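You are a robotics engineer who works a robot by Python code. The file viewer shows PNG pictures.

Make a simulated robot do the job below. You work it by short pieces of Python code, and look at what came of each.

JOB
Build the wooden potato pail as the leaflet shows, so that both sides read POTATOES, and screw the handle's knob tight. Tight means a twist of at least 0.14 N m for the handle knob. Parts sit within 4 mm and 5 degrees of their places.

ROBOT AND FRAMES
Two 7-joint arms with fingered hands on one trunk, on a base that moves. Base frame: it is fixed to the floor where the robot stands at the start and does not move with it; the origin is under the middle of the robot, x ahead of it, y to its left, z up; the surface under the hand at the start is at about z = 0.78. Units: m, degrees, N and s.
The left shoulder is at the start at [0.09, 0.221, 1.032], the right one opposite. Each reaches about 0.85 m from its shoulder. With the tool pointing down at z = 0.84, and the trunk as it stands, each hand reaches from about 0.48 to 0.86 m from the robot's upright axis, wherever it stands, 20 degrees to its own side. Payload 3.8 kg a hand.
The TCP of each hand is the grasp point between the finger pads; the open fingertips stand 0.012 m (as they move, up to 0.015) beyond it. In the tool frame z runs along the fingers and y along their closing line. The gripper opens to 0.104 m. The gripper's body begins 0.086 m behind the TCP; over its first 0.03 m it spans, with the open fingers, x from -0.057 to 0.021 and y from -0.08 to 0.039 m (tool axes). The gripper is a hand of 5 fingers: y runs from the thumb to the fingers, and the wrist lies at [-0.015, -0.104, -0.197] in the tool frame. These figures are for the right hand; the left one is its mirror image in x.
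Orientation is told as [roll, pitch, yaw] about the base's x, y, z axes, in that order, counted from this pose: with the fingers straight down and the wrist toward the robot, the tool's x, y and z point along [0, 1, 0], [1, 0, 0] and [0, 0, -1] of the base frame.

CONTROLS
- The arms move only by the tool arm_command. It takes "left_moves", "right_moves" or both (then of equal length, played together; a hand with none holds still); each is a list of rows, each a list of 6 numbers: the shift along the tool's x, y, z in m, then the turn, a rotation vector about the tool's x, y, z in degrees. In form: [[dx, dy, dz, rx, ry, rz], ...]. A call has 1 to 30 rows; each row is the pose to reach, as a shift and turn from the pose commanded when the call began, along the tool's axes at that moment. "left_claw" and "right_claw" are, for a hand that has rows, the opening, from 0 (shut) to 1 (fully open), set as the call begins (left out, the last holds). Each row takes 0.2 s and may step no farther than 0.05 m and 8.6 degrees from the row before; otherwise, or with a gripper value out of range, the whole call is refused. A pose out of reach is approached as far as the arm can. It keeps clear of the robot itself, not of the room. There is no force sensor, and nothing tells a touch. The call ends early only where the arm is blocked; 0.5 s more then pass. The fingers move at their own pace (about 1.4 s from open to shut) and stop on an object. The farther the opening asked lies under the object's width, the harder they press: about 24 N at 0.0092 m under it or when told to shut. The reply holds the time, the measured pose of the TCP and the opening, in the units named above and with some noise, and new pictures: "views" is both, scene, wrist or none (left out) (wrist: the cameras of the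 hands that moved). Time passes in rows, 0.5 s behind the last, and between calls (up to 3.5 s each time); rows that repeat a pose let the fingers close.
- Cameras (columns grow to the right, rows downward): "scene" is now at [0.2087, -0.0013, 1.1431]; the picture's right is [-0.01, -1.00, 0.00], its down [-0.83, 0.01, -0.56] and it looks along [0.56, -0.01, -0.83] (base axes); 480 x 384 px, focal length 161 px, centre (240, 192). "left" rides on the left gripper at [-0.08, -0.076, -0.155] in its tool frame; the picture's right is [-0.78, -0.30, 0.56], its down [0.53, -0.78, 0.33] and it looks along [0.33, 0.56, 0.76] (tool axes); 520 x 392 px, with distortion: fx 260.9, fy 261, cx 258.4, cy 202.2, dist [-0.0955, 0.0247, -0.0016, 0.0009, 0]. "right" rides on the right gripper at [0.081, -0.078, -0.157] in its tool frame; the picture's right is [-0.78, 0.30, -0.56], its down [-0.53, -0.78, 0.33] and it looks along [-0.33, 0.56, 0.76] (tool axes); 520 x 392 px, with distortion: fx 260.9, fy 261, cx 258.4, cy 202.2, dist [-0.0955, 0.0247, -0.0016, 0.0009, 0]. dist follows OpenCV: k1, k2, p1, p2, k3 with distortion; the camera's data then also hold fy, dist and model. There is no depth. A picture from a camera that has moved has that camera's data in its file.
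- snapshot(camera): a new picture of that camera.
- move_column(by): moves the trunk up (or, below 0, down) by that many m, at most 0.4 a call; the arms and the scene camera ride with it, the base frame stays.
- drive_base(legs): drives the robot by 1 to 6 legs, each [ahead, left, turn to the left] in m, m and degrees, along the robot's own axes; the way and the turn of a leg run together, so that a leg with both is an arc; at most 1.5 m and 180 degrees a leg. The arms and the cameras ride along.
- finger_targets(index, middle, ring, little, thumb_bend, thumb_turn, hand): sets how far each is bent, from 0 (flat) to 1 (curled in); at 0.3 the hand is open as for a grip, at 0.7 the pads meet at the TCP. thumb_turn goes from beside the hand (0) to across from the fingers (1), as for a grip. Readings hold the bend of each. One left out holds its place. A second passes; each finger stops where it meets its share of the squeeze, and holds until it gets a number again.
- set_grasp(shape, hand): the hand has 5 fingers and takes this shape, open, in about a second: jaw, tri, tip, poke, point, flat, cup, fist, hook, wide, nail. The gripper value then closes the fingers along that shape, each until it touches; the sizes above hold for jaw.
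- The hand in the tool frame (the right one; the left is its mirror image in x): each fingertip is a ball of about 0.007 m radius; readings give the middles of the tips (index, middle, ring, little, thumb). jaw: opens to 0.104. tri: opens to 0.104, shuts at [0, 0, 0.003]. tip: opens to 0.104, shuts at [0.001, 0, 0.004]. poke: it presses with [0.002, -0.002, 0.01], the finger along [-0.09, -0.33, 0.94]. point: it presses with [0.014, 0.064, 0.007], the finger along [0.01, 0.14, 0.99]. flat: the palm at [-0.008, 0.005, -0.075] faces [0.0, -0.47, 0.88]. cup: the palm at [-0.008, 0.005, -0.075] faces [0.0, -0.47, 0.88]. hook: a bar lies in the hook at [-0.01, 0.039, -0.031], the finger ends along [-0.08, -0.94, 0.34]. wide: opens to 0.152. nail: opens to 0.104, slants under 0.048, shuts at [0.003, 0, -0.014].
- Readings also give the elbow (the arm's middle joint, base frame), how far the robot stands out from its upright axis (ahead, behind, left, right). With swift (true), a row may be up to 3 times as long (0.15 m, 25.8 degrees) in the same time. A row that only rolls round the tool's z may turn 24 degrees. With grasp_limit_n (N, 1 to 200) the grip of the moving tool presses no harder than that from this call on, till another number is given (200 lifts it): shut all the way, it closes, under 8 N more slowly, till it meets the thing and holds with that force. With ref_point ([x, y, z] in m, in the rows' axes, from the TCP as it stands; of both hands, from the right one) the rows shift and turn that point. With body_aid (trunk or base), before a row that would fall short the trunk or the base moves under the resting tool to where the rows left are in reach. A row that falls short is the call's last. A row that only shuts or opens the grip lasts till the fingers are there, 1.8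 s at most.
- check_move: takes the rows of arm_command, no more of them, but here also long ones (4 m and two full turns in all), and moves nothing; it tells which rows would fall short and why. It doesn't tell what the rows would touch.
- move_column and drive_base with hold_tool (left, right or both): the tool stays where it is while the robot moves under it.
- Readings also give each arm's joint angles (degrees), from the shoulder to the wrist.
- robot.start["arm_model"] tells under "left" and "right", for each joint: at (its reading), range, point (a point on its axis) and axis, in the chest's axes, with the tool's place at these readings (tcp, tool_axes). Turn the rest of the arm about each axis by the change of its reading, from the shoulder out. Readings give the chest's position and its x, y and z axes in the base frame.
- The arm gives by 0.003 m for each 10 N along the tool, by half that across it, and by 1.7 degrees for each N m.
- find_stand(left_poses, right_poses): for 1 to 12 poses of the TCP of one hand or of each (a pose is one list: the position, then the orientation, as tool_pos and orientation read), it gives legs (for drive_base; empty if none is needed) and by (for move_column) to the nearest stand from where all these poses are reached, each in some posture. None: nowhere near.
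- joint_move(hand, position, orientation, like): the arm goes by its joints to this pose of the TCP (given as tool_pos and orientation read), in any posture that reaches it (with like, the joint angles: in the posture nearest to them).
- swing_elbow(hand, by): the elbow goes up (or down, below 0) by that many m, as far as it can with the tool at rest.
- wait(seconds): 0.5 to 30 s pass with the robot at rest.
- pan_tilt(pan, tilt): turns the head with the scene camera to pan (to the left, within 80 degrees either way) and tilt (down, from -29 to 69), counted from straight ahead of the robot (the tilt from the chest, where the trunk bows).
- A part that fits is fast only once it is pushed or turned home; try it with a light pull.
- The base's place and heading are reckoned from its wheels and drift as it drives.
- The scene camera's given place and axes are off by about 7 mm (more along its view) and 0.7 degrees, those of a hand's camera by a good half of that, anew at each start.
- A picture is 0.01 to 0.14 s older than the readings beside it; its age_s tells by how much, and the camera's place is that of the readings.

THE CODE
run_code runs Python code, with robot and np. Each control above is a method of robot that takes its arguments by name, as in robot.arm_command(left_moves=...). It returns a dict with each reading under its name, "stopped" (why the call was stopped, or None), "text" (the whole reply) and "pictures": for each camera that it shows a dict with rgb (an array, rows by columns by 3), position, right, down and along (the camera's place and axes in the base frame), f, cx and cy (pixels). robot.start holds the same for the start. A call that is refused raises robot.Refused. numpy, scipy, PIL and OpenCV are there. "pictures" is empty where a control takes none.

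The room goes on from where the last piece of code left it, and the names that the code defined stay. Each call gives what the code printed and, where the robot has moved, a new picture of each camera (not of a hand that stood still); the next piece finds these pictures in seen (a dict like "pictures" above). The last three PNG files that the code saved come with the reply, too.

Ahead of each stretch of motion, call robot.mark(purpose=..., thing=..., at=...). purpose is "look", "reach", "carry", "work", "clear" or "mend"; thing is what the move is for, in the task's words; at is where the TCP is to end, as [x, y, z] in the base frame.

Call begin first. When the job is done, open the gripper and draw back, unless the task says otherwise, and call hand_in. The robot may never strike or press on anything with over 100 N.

Request:
begin()

```text
The code runs in /workdir/runs/start0.
t: 0.0
left_tool_pos: [0.4244, 0.2356, 1.0721]
left_orientation: [0.1, 0.0, 0.0]
left_opening: 0.1036
left_shape: jaw
left_bend: [0.3, 0.3, 0.3, 0.3, 0.3, 0.97]
left_fingertips: [[-0.0067, 0.058, 0.0034], [0.011, 0.0586, 0.0038], [0.0285, 0.0595, 0.0003], [0.0428, 0.0563, -0.0189], [0.0001, -0.0591, 0.0016]]
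left_joint angles: [99.5, 62.2, -31.8, 126.9, 84.6, -115.2, 53.5]
left_elbow: [0.2424, 0.4704, 1.0375]
right_tool_pos: [0.4618, -0.1476, 1.0483]
right_orientation: [0.0, 0.1, 0.0]
right_opening: 0.1037
right_shape: jaw
right_bend: [0.3, 0.3, 0.3, 0.3, 0.3, 0.97]
right_fingertips: [[0.0061, 0.0573, 0.0027], [-0.0113, 0.0587, 0.0042], [-0.0282, 0.0591, -0.0002], [-0.0434, 0.0572, -0.019], [-0.0003, -0.0591, 0.0018]]
right_joint angles: [103.8, 46.3, -45.1, 123.5, 74.2, -115.2, 63.1]
right_elbow: [0.3075, -0.42, 1.0406]
trunk travel left (down, up): [-0.125, 0.331]
robot x, y, heading: [-0.0002, -0.0001, -0.2]
stands out: [0.538, 0.316, 0.551, 0.493]
chest position: [0.0531, 0.0005, 1.044]
chest axes: [[0.9592, 0.0, -0.2827], [0.0, 1.0, 0.0], [0.2827, 0.0, 0.9592]]
head pan, tilt: [-0.8, 39.3]
at 0 s; pictures: scene, right, left
```

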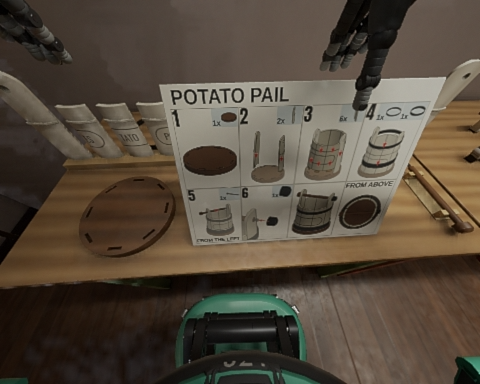

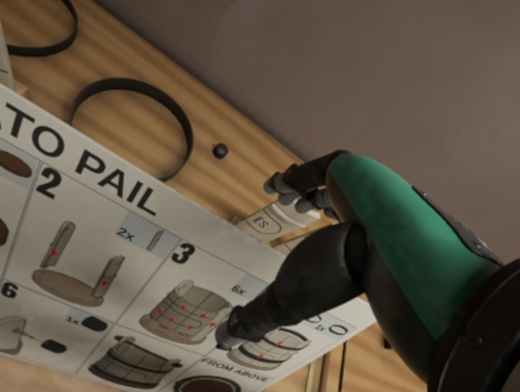

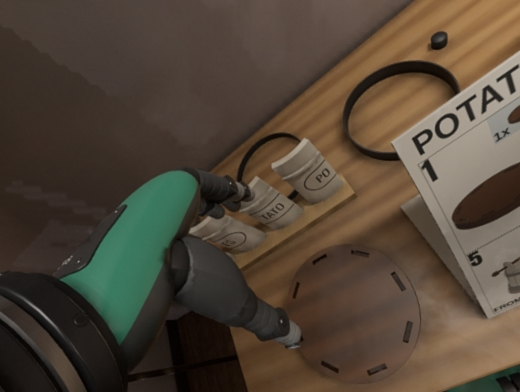

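```python
from PIL import Image
import cv2, json
print(robot.start.keys())
for k,v in robot.start.items():
    if k not in('pictures','text'): print(k,v)
for k,p in robot.start['pictures'].items():
    print(k,{a:b for a,b in p.items() if a!='rgb'})
def up(p,box,s,name):
    im=p['rgb'] if isinstance(p,dict) else p
    x0,y0,x1,y1=box
    c=im[y0:y1,x0:x1]
    c=cv2.resize(c,None,fx=s,fy=s,interpolation=cv2.INTER_CUBIC)
    Image.fromarray(c).save(name)
P=robot.start['pictures']
up(P['scene'],(150,65,460,260),4.5,'a.png')
up(P['scene'],(0,0,480,384),3,'b.png')
```

```text
dict_keys(['stopped', 'text', 't', 'left_tool_pos', 'left_orientation', 'left_opening', 'left_shape', 'left_bend', 'left_fingertips', 'left_joint angles', 'left_elbow', 'right_tool_pos', 'right_orientation', 'right_opening', 'right_shape', 'right_bend', 'right_fingertips', 'right_joint angles', 'right_elbow', 'trunk travel left (down, up)', 'robot x, y, heading', 'stands out', 'chest position', 'chest axes', 'head pan, tilt', 'pictures', 'arm_model'])
stopped None
t 0.0
left_tool_pos [0.4244, 0.2356, 1.0721]
left_orientation [0.1, 0.0, 0.0]
left_opening 0.1036
left_shape jaw
left_bend [0.3, 0.3, 0.3, 0.3, 0.3, 0.97]
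left_fingertips [[-0.0067, 0.058, 0.0034], [0.011, 0.0586, 0.0038], [0.0285, 0.0595, 0.0003], [0.0428, 0.0563, -0.0189], [0.0001, -0.0591, 0.0016]]
left_joint angles [99.5, 62.2, -31.8, 126.9, 84.6, -115.2, 53.5]
left_elbow [0.2424, 0.4704, 1.0375]
right_tool_pos [0.4618, -0.1476, 1.0483]
right_orientation [0.0, 0.1, 0.0]
right_opening 0.1037
right_shape jaw
right_bend [0.3, 0.3, 0.3, 0.3, 0.3, 0.97]
right_fingertips [[0.0061, 0.0573, 0.0027], [-0.0113, 0.0587, 0.0042], [-0.0282, 0.0591, -0.0002], [-0.0434, 0.0572, -0.019], [-0.0003, -0.0591, 0.0018]]
right_joint angles [103.8, 46.3, -45.1, 123.5, 74.2, -115.2, 63.1]
right_elbow [0.3075, -0.42, 1.0406]
trunk travel left (down, up) [-0.125, 0.331]
robot x, y, heading [-0.0002, -0.0001, -0.2]
stands out [0.538, 0.316, 0.551, 0.493]
chest position [0.0531, 0.0005, 1.044]
chest axes [[0.9592, 0.0, -0.2827], [0.0, 1.0, 0.0], [0.2827, 0.0, 0.9592]]
head pan, tilt [-0.8, 39.3]
arm_model {'left': {'at': [99.52, 62.24, -31.82, 126.91, 84.65, -115.17, 53.53], 'range': [[-66.0, 170.0], [-23.0, 147.0], [-147.0, 147.0], [2.0, 144.0], [-164.0, 164.0], [-115.0, 115.0], [-172.0, 172.0]], 'point': [[0.0395, 0.1521, 0.0002], [0.0395, 0.2211, 0.0002], [0.0797, 0.2986, 0.0069], [0.1831, 0.4722, 0.0498], [0.1974, 0.4124, 0.1398], [0.1928, 0.2501, 0.2927], [0.237, 0.2501, 0.2599]], 'axis': [[0.0, -1.0, 0.0], [-0.1658, 0.0, 0.9862], [-0.4593, -0.8849, -0.0772], [0.8289, -0.3958, -0.3953], [0.0206, 0.7278, -0.6855], [-0.4792, -0.5945, -0.6457], [-0.8029, -0.0002, 0.5961]], 'slides': [False, False, False, False, False, False, False], 'tcp': [0.3488, 0.2351, 0.133], 'tool_axes': [[-0.0002, 1.0, 0.0], [0.9593, 0.0002, 0.2825], [0.2825, 0.0, -0.9593]]}, 'right': {'at': [103.81, 46.3, -45.1, 123.51, 74.2, -115.17, 63.11], 'range': [[-66.0, 170.0], [-23.0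, 147.0], [-147.0, 147.0], [2.0, 144.0], [-164.0, 164.0], [-115.0, 115.0], [-172.0, 172.0]], 'point': [[0.0395, -0.1521, 0.0002], [0.0395, -0.2211, 0.0002], [0.0983, -0.2845, 0.0146], [0.2451, -0.4178, 0.0723], [0.2569, -0.3429, 0.1507], [0.2354, -0.1629, 0.2806], [0.2795, -0.1629, 0.2478]], 'axis': [[0.0, -1.0, 0.0], [0.2392, 0.0, -0.971], [0.6709, -0.7229, 0.1652], [-0.6649, -0.4877, 0.5657], [-0.0965, 0.8071, 0.5824], [0.5317, -0.4529, 0.7157], [0.8026, -0.0005, -0.5965]], 'slides': [False, False, False, False, False, False, False], 'tcp': [0.3912, -0.148, 0.1208], 'tool_axes': [[0.0007, 1.0, 0.0002], [0.9594, -0.0008, 0.282], [0.282, 0.0, -0.9594]]}}
scene {'position': array([ 0.2087, -0.0013,  1.1431]), 'right': array([-0.0139, -0.9999,  0.0041]), 'down': array([-0.8258,  0.0092, -0.5638]), 'along': array([ 0.5637, -0.0113, -0.8259]), 'f': 160.9, 'cx': 240.0, 'cy': 192.0, 'age_s': 0.023}
right {'position': array([ 0.3849, -0.0664,  1.2048]), 'right': array([ 0.2984, -0.7767,  0.5547]), 'down': array([-0.7775, -0.5349, -0.3307]), 'along': array([ 0.5537, -0.3326, -0.7635]), 'f': 260.9, 'cx': 258.4, 'cy': 202.2, 'fy': 261.0, 'dist': array([-0.0955,  0.0247, -0.0016,  0.0009,  0.    ]), 'model': 'radial', 'age_s': 0.027}
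left {'position': array([0.3482, 0.1545, 1.2273]), 'right': array([-0.2965, -0.7757, -0.5572]), 'down': array([-0.7775,  0.5348, -0.3307]), 'along': array([ 0.5545,  0.3352, -0.7618]), 'f': 260.9, 'cx': 258.4, 'cy': 202.2, 'fy': 261.0, 'dist': array([-0.0955,  0.0247, -0.0016,  0.0009,  0.    ]), 'model': 'radial', 'age_s': 0.026}
at 0 s; pictures: a.png, b.png
```

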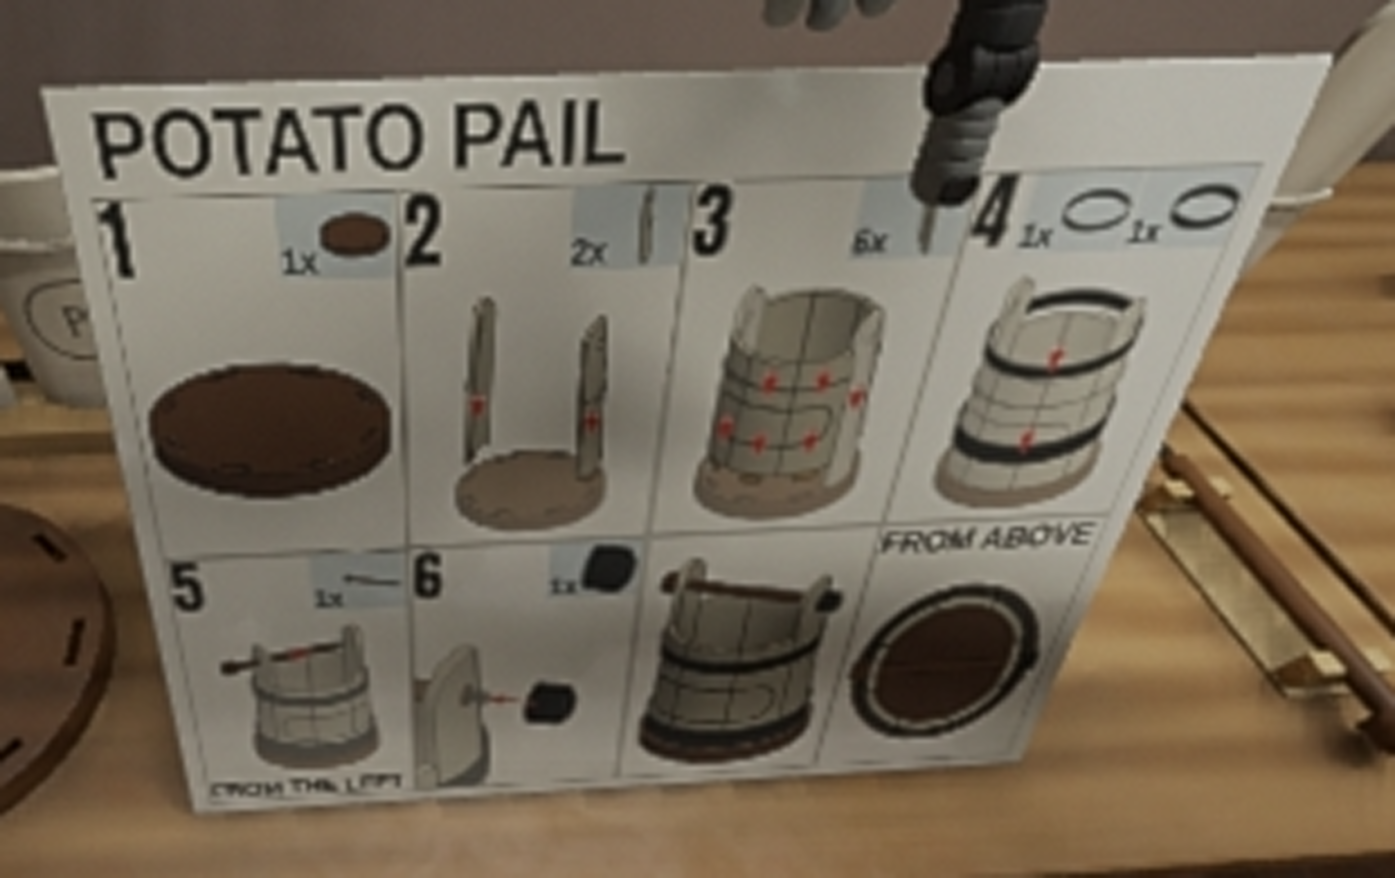

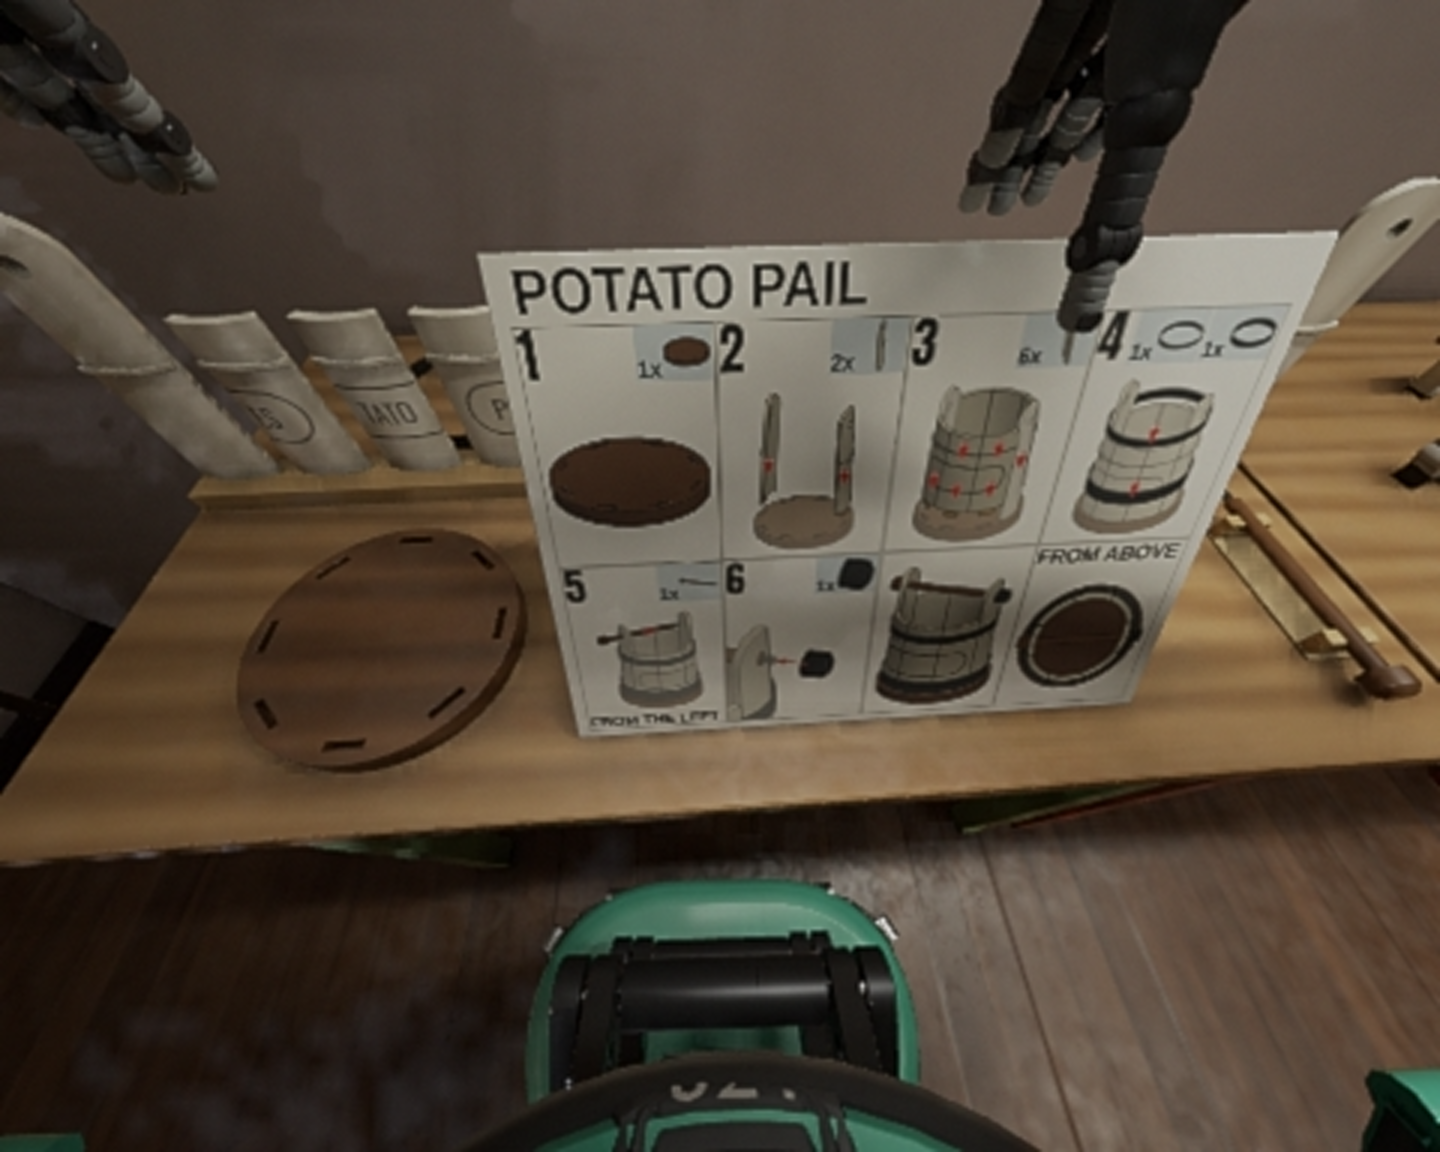

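```python
up(P['left'],(160,0,520,392),3.2,'a.png')
up(P['right'],(0,0,420,392),3.2,'b.png')
```

```text
at 0 s; pictures: a.png, b.png
```

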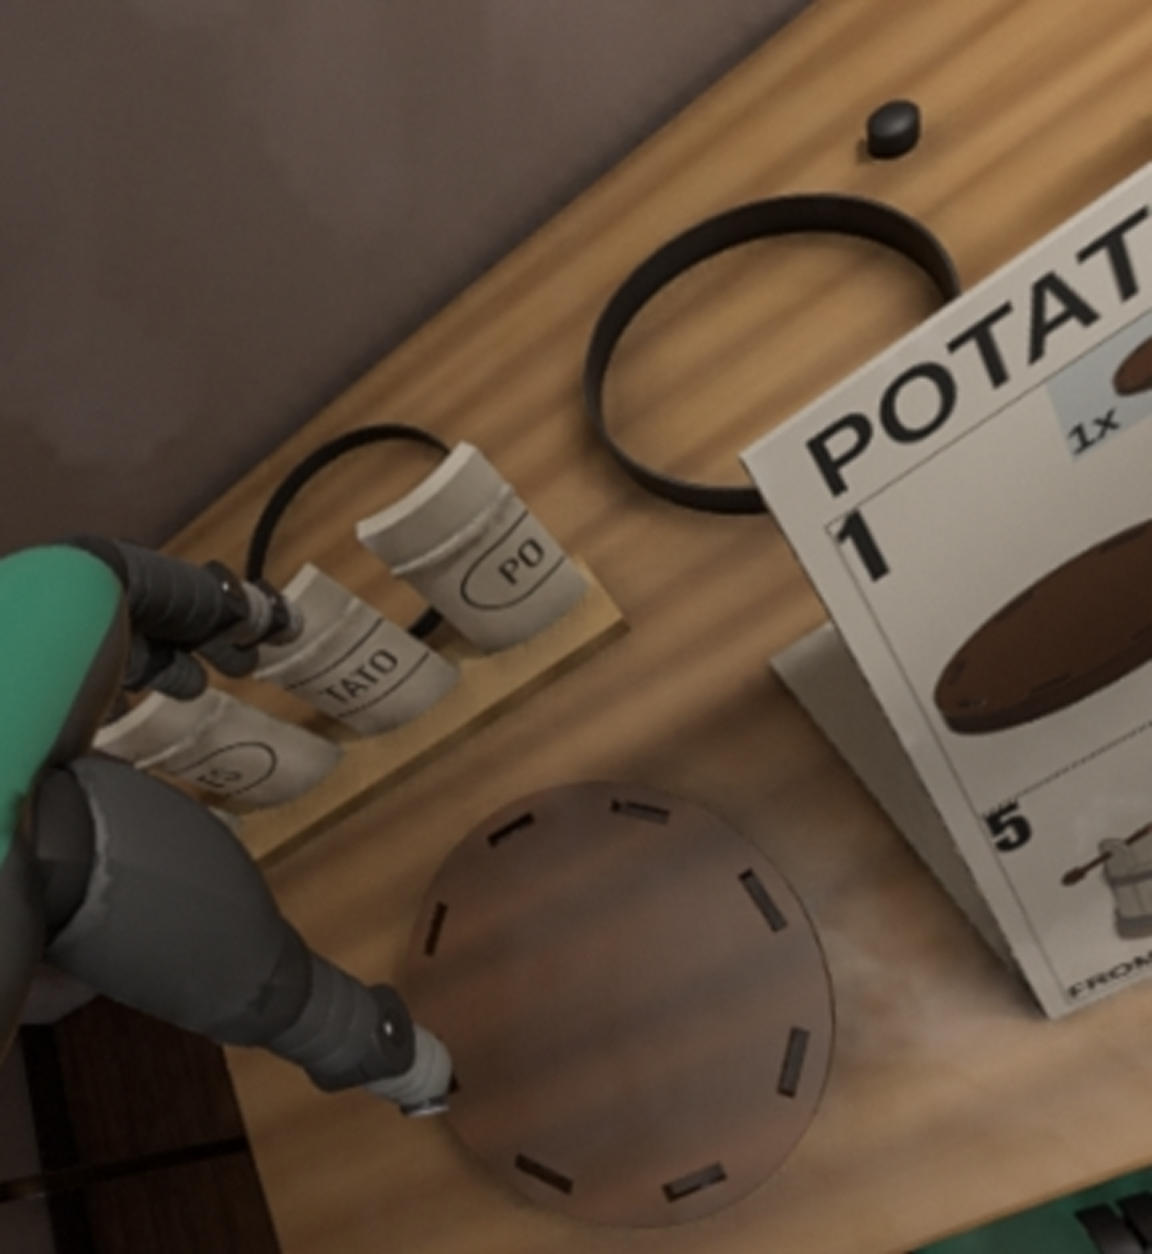

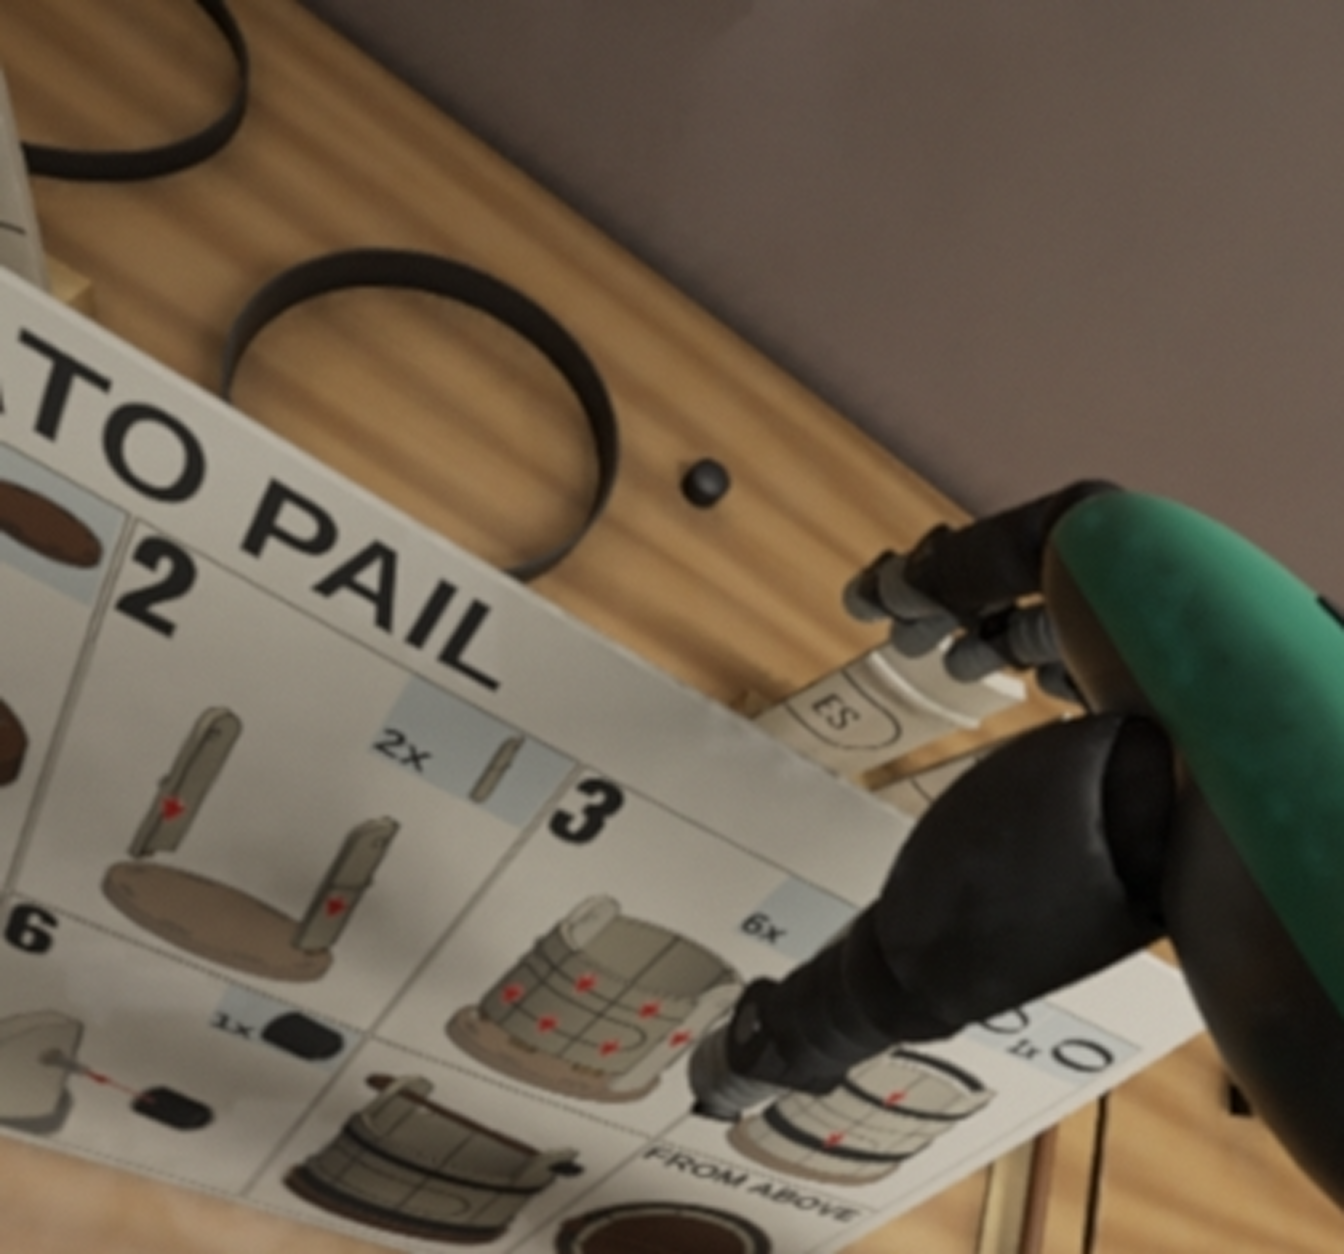

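```python
import numpy as np, time
from scipy.spatial.transform import Rotation as Rot
from scipy.optimize import least_squares
np.set_printoptions(precision=4,suppress=True,linewidth=160)
def camR(p): return np.array([p['right'],p['down'],p['along']],float)  # rows
def proj(p,X):
    X=np.asarray(X,float); sh=X.shape[:-1]; X=X.reshape(-1,3)
    c=(X-np.array(p['position']))@camR(p).T
    z=np.where(c[:,2]>1e-6,c[:,2],1e-6)
    x=c[:,0]/z;y=c[:,1]/z
    if p.get('dist') is not None:
        k1,k2,p1,p2,k3=p['dist']; r2=x*x+y*y
        r2c=np.minimum(r2,6)
        rad=1+k1*r2c+k2*r2c**2+k3*r2c**3
        x,y=x*rad+2*p1*x*y+p2*(r2+2*x*x), y*rad+p1*(r2+2*y*y)+2*p2*x*y
    return np.stack([p['f']*x+p['cx'],p.get('fy',p['f'])*y+p['cy']],-1).reshape(sh+(2,))
def ray(p,uv):
    uv=np.asarray(uv,float).reshape(-1,2)
    K=np.array([[p['f'],0,p['cx']],[0,p.get('fy',p['f']),p['cy']],[0,0,1]])
    if p.get('dist') is not None:
        n=cv2.undistortPointsIter(uv.reshape(-1,1,2),K,np.array(p['dist']),None,None,(cv2.TERM_CRITERIA_COUNT|cv2.TERM_CRITERIA_EPS,50,1e-9)).reshape(-1,2)
    else: n=(uv-[p['cx'],p['cy']])/p['f']
    d=np.c_[n,np.ones(len(n))]@camR(p)
    return d/np.linalg.norm(d,axis=1)[:,None]
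def onz(p,uv,z):
    d=ray(p,uv); o=np.array(p['position'])
    r=o+d*((z-o[2])/d[:,2])[:,None]
    return r if len(r)>1 else r[0]
def tri(obs):
    A=np.zeros((3,3));b=np.zeros(3)
    for p,uv in obs:
        d=ray(p,uv)[0];M=np.eye(3)-np.outer(d,d);A+=M;b+=M@np.array(p['position'])
    X=np.linalg.solve(A,b)
    return X,[np.round(proj(p,X)-uv,1) for p,uv in obs]
def ortho(p,z,xr,yr,res=0.001,grid=0.05,name=None):
    xs=np.arange(xr[1],xr[0],-res);ys=np.arange(yr[1],yr[0],-res)
    Y,X=np.meshgrid(ys,xs)
    uv=proj(p,np.stack([X,Y,np.full_like(X,z)],-1)).astype(np.float32)
    im=cv2.remap(p['rgb'],uv[...,0],uv[...,1],cv2.INTER_CUBIC)
    if grid:
        for x in np.arange(np.ceil(xr[0]/grid)*grid,xr[1],grid):
            r=int(round((xr[1]-x)/res));cv2.line(im,(0,r),(12,r),(0,255,255),1);cv2.putText(im,f'{x:.2f}',(14,r+4),0,0.4,(0,255,255),1)
            for y in np.arange(np.ceil(yr[0]/grid)*grid,yr[1],grid):
                cv2.drawMarker(im,(int(round((yr[1]-y)/res)),r),(0,255,255),cv2.MARKER_CROSS,5,1)
        for y in np.arange(np.ceil(yr[0]/grid)*grid,yr[1],grid):
            c=int(round((yr[1]-y)/res));cv2.putText(im,f'{y:.2f}',(c-15,12),0,0.35,(0,255,255),1)
    if name: Image.fromarray(im).save(name)
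    return im
def zoom(p,box,s,name=None,pts=None,lines=None,gain=1.0,ticks=True):
    im=p['rgb'] if isinstance(p,dict) else p
    x0,y0,x1,y1=[int(v) for v in box]
    x0=max(x0,0);y0=max(y0,0);x1=min(x1,im.shape[1]);y1=min(y1,im.shape[0])
    c=cv2.resize(im[y0:y1,x0:x1],None,fx=s,fy=s,interpolation=cv2.INTER_CUBIC)
    if gain!=1: c=(255*(c/255.)**(1/gain)).astype(np.uint8)
    T=lambda u:((np.asarray(u,float)-[x0,y0]+0.5)*s-0.5)
    if ticks:
        st=10 if s>=4 else 20
        for u in range((x0//st+1)*st,x1,st):
            a=int(round(T((u,0))[0]));cv2.line(c,(a,0),(a,6),(0,255,255),1);cv2.putText(c,str(u),(a-12,17),0,0.36,(0,255,255),1)
        for v in range((y0//st+1)*st,y1,st):
            a=int(round(T((0,v))[1]));cv2.line(c,(0,a),(6,a),(0,255,255),1);cv2.putText(c,str(v),(8,a+4),0,0.36,(0,255,255),1)
    if lines is not None:
        cols=[(0,255,0),(255,60,60),(60,160,255),(255,255,0),(255,0,255)]
        for i,L in enumerate(lines):
            col=(0,255,0)
            if isinstance(L,tuple): L,ci=L; col=cols[ci%5]
            L=np.asarray(L,float)
            if L.shape[-1]==3: L=proj(p,L)
            cv2.polylines(c,[np.round(np.clip(T(L),-1e5,1e5)*16).astype(np.int32)],False,col,1,cv2.LINE_AA,4)
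    if pts is not None:
        pts=np.asarray(pts,float)
        if pts.shape[-1]==3: pts=proj(p,pts)
        for q in pts.reshape(-1,2):
            a=T(q);cv2.drawMarker(c,(int(round(a[0])),int(round(a[1]))),(255,0,0),cv2.MARKER_CROSS,9,1)
    if name: Image.fromarray(c).save(name)
    return c
def avgsnap(cam,n=6):
    ps=[robot.snapshot(camera=cam)['pictures'][cam] for i in range(n)]
    p=dict(ps[-1]); p['rgb']=np.mean([q['rgb'].astype(float) for q in ps],0).round().astype(np.uint8)
    for k in('position','right','down','along'): p[k]=np.mean([q[k] for q in ps],0)
    return p
r=robot.snapshot(camera='scene'); print(r['text'])
S0={k:avgsnap(k) for k in('scene','left','right')}
print(robot.snapshot(camera='scene')['text'])
ortho(S0['scene'],0.78,(0.2,0.9),(-0.7,0.7),name='a.png')
ortho(S0['left'],0.78,(0.2,0.9),(-0.7,0.7),name='b.png')
ortho(S0['right'],0.78,(0.2,0.9),(-0.7,0.7),name='c.png')
```

```text
taken
taken
at 0 s; pictures: a.png, b.png, c.png
```

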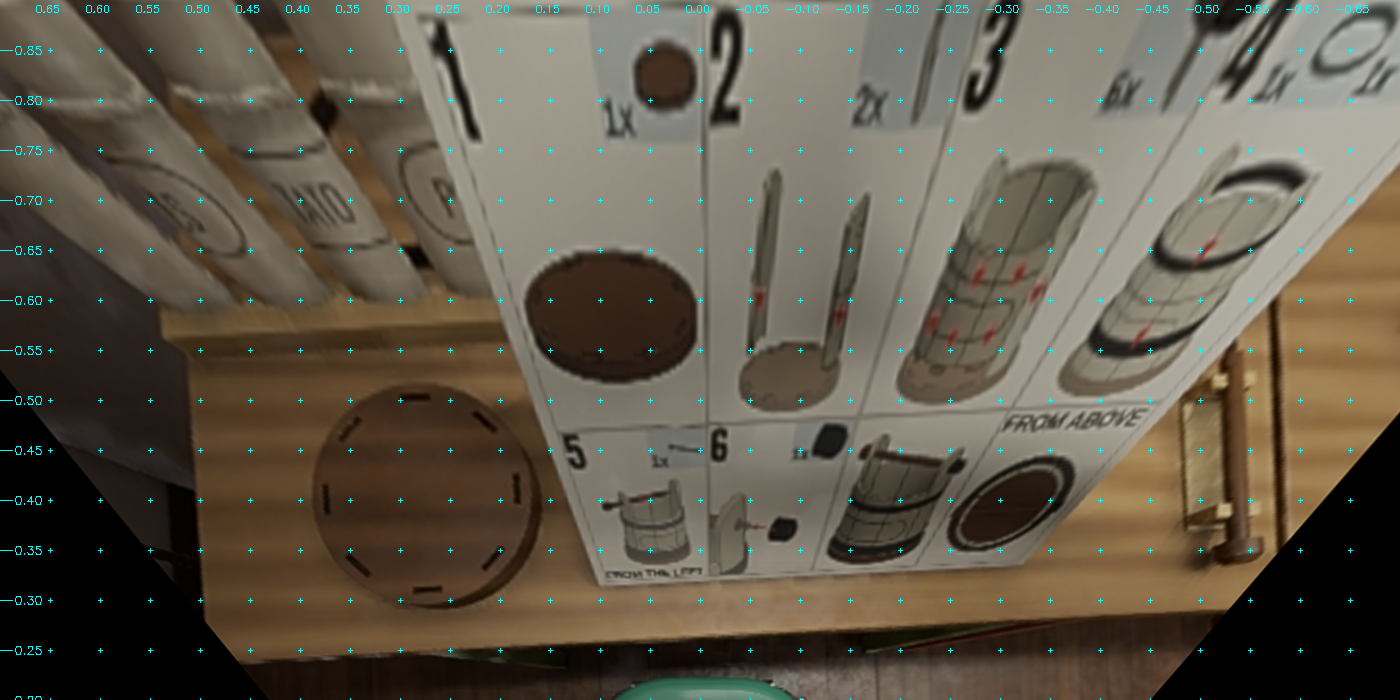

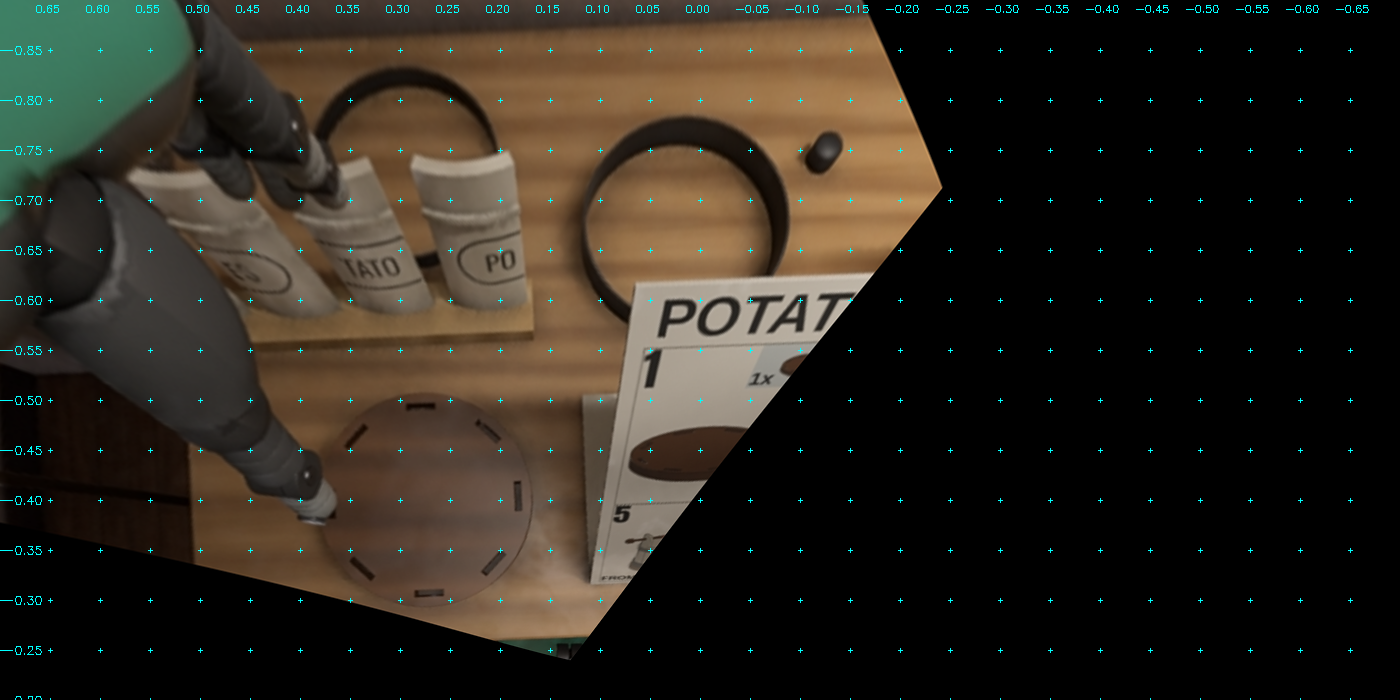

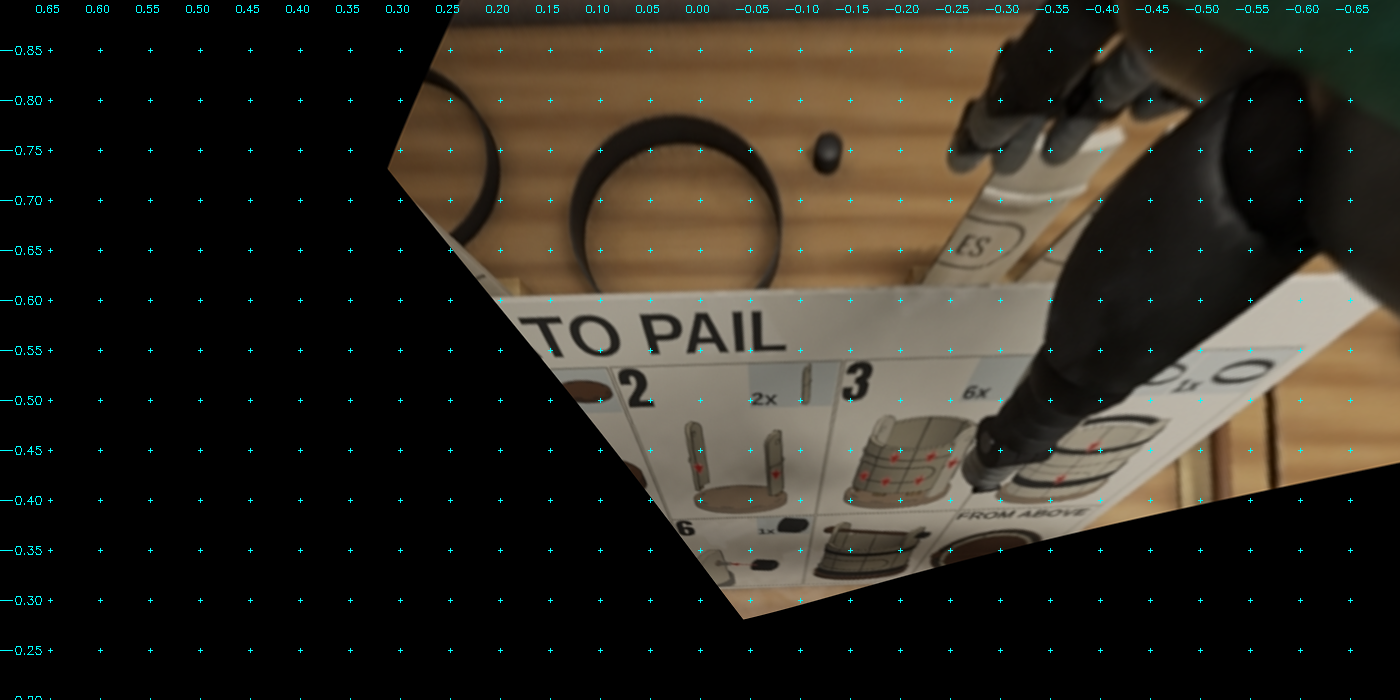

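```python
zoom(S0['scene'],(0,60,200,270),6,'a.png',gain=1.3)
zoom(S0['left'],(180,110,430,392),4.5,'b.png',gain=1.3)
zoom(S0['scene'],(380,50,480,250),7,'c.png',gain=1.3)
```

```text
at 0 s; pictures: a.png, b.png, c.png
```

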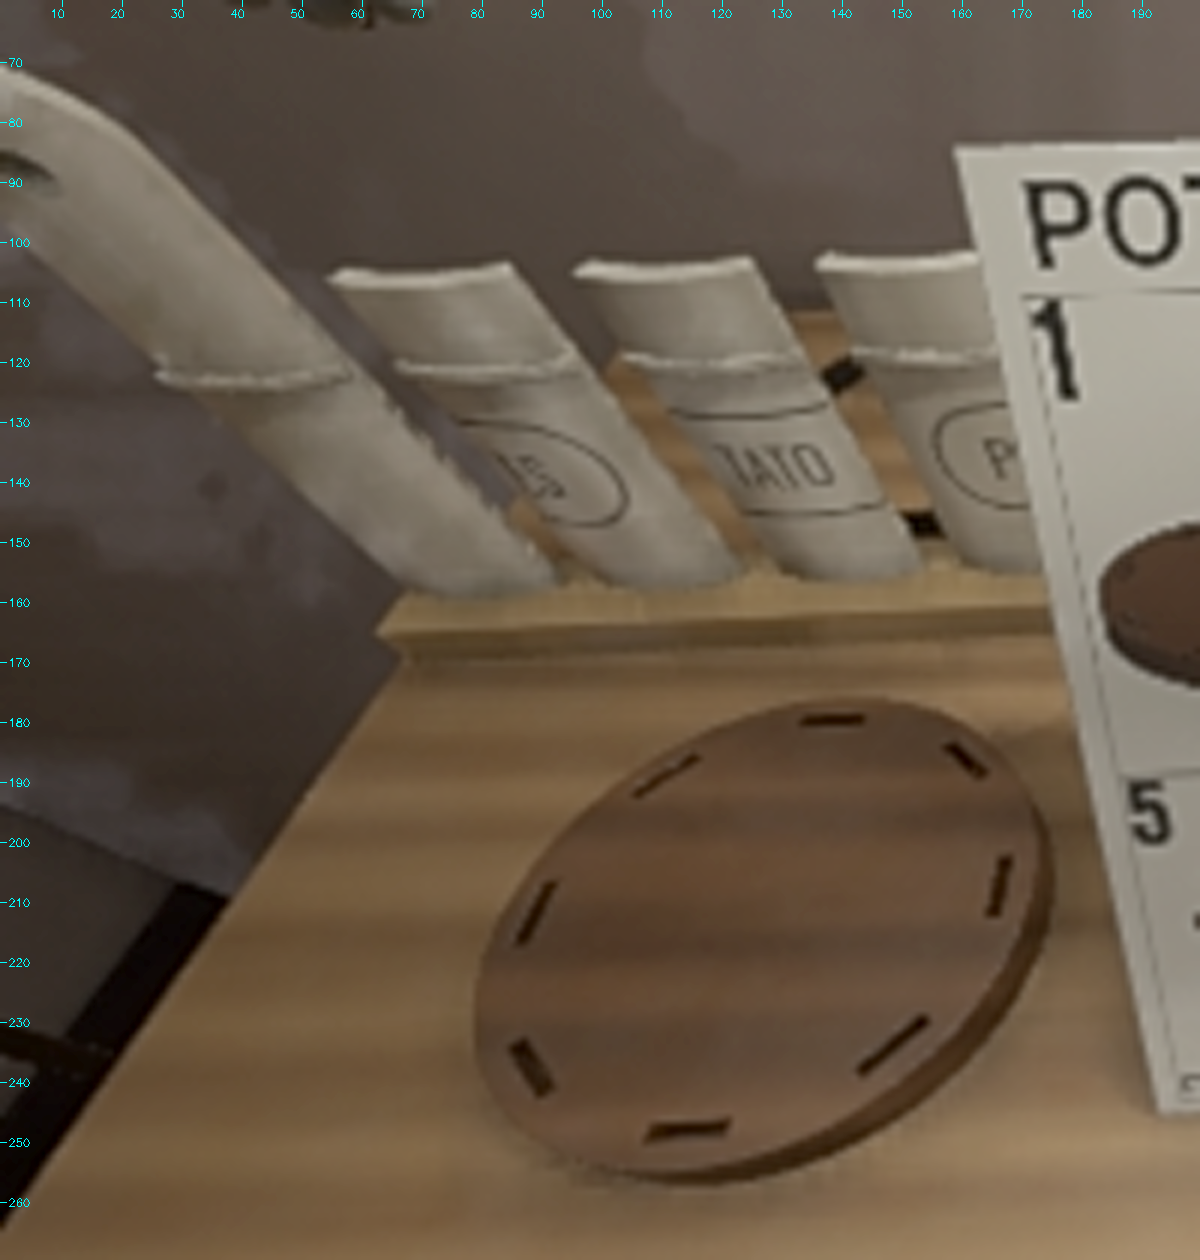

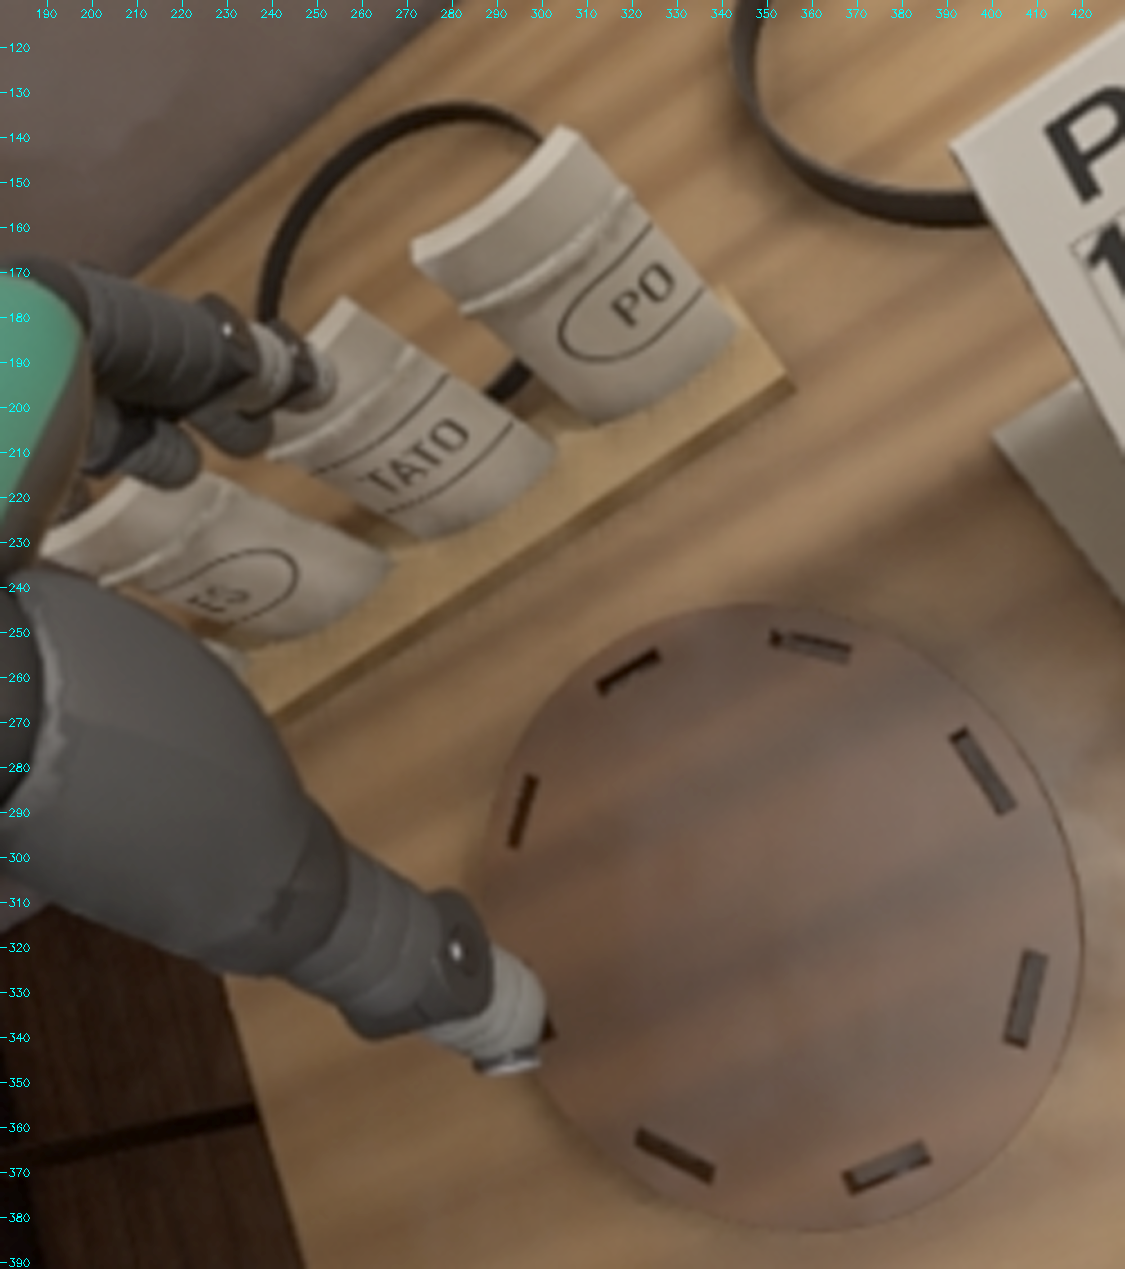

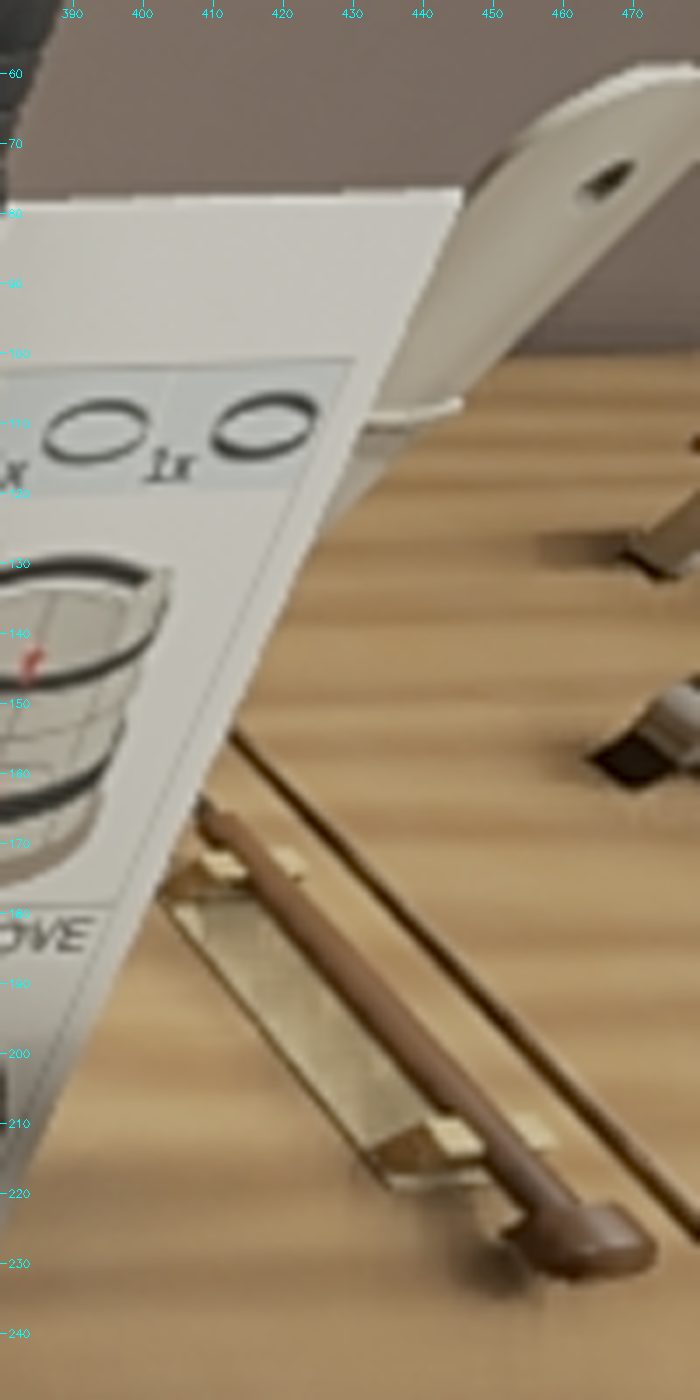

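```python
sc,lc,rc=S0['scene'],S0['left'],S0['right']
def Z(box,s,x,y): return (box[0]+(x+.5)/s-.5, box[1]+(y+.5)/s-.5)
A=lambda x,y:Z((0,60),6,x,y); B=lambda x,y:Z((180,110),4.5,x,y)
pairs={'slot0':(A(832,720),B(628,672)),'slot-45':(A(966,760),B(810,646)),'slot-90':(A(999,886),B(982,771)),'slot-135':(A(893,1046),B(1025,999)),
'slot180':(A(687,1131),B(886,1167)),'slot135':(A(531,1068),B(675,1156)),'slot45':(A(667,776),B(522,812)),
'leafTL':(A(954,146),B(951,146)),'PO_TL':(A(816,262),B(412,257)),'TATO_TRback':(A(750,257),B(345,297)),'ES_TL':(A(329,279),B(40,552))}
for k,(a,b) in pairs.items(): print(k,*tri([(sc,a),(lc,b)]))
print('knob',*tri([(lc,(439,40)),(rc,(220,151))]))
print('leafBL',*tri([(sc,A(1160,1112)),(lc,(489,318))]))
ortho(lc,0.797,(0.28,0.52),(0.15,0.39),res=0.00022,name='a.png')
ortho(sc,0.797,(0.28,0.52),(0.15,0.39),res=0.00022,name='b.png')
```

```text
slot0 [0.4897 0.2746 0.7951] [array([-0.4,  0.3]), array([ 0.2, -0.8])]
slot-45 [0.4671 0.2091 0.7929] [array([-0.7,  0.5]), array([ 0.4, -1.4])]
slot-90 [0.4046 0.1805 0.7891] [array([-0.7,  0.6]), array([ 0.4, -1.4])]
slot-135 [0.3385 0.2054 0.7852] [array([-0.6,  0.5]), array([ 0.2, -1.1])]
slot180 [0.3084 0.2693 0.7852] [array([-0.3,  0.2]), array([ 0.1, -0.4])]
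slot135 [0.3317 0.3346 0.7879] [array([-0.,  0.]), array([ 0. , -0.1])]
slot45 [0.461  0.3385 0.7926] [array([-0.4,  0.2]), array([ 0.2, -0.6])]
leafTL [0.4642 0.1133 1.0386] [array([-1.9,  2. ]), array([ 1.6, -5. ])]
PO_TL [0.5919 0.237  0.9488] [array([-0.8,  0.6]), array([ 0.4, -1.5])]
TATO_TRback [0.5946 0.2632 0.9494] [array([-0.9,  0.6]), array([ 0.4, -1.6])]
ES_TL [0.5807 0.4135 0.95  ] [array([-0.1,  0.1]), array([ 0.1, -0.1])]
knob [ 0.7528 -0.1286  0.7725] [array([0.2, 0.3]), array([ 0.2, -0.3])]
leafBL [0.3169 0.1059 0.7672] [array([-0.8,  0.8]), array([ 0.3, -1.8])]
at 0 s; pictures: a.png, b.png
```

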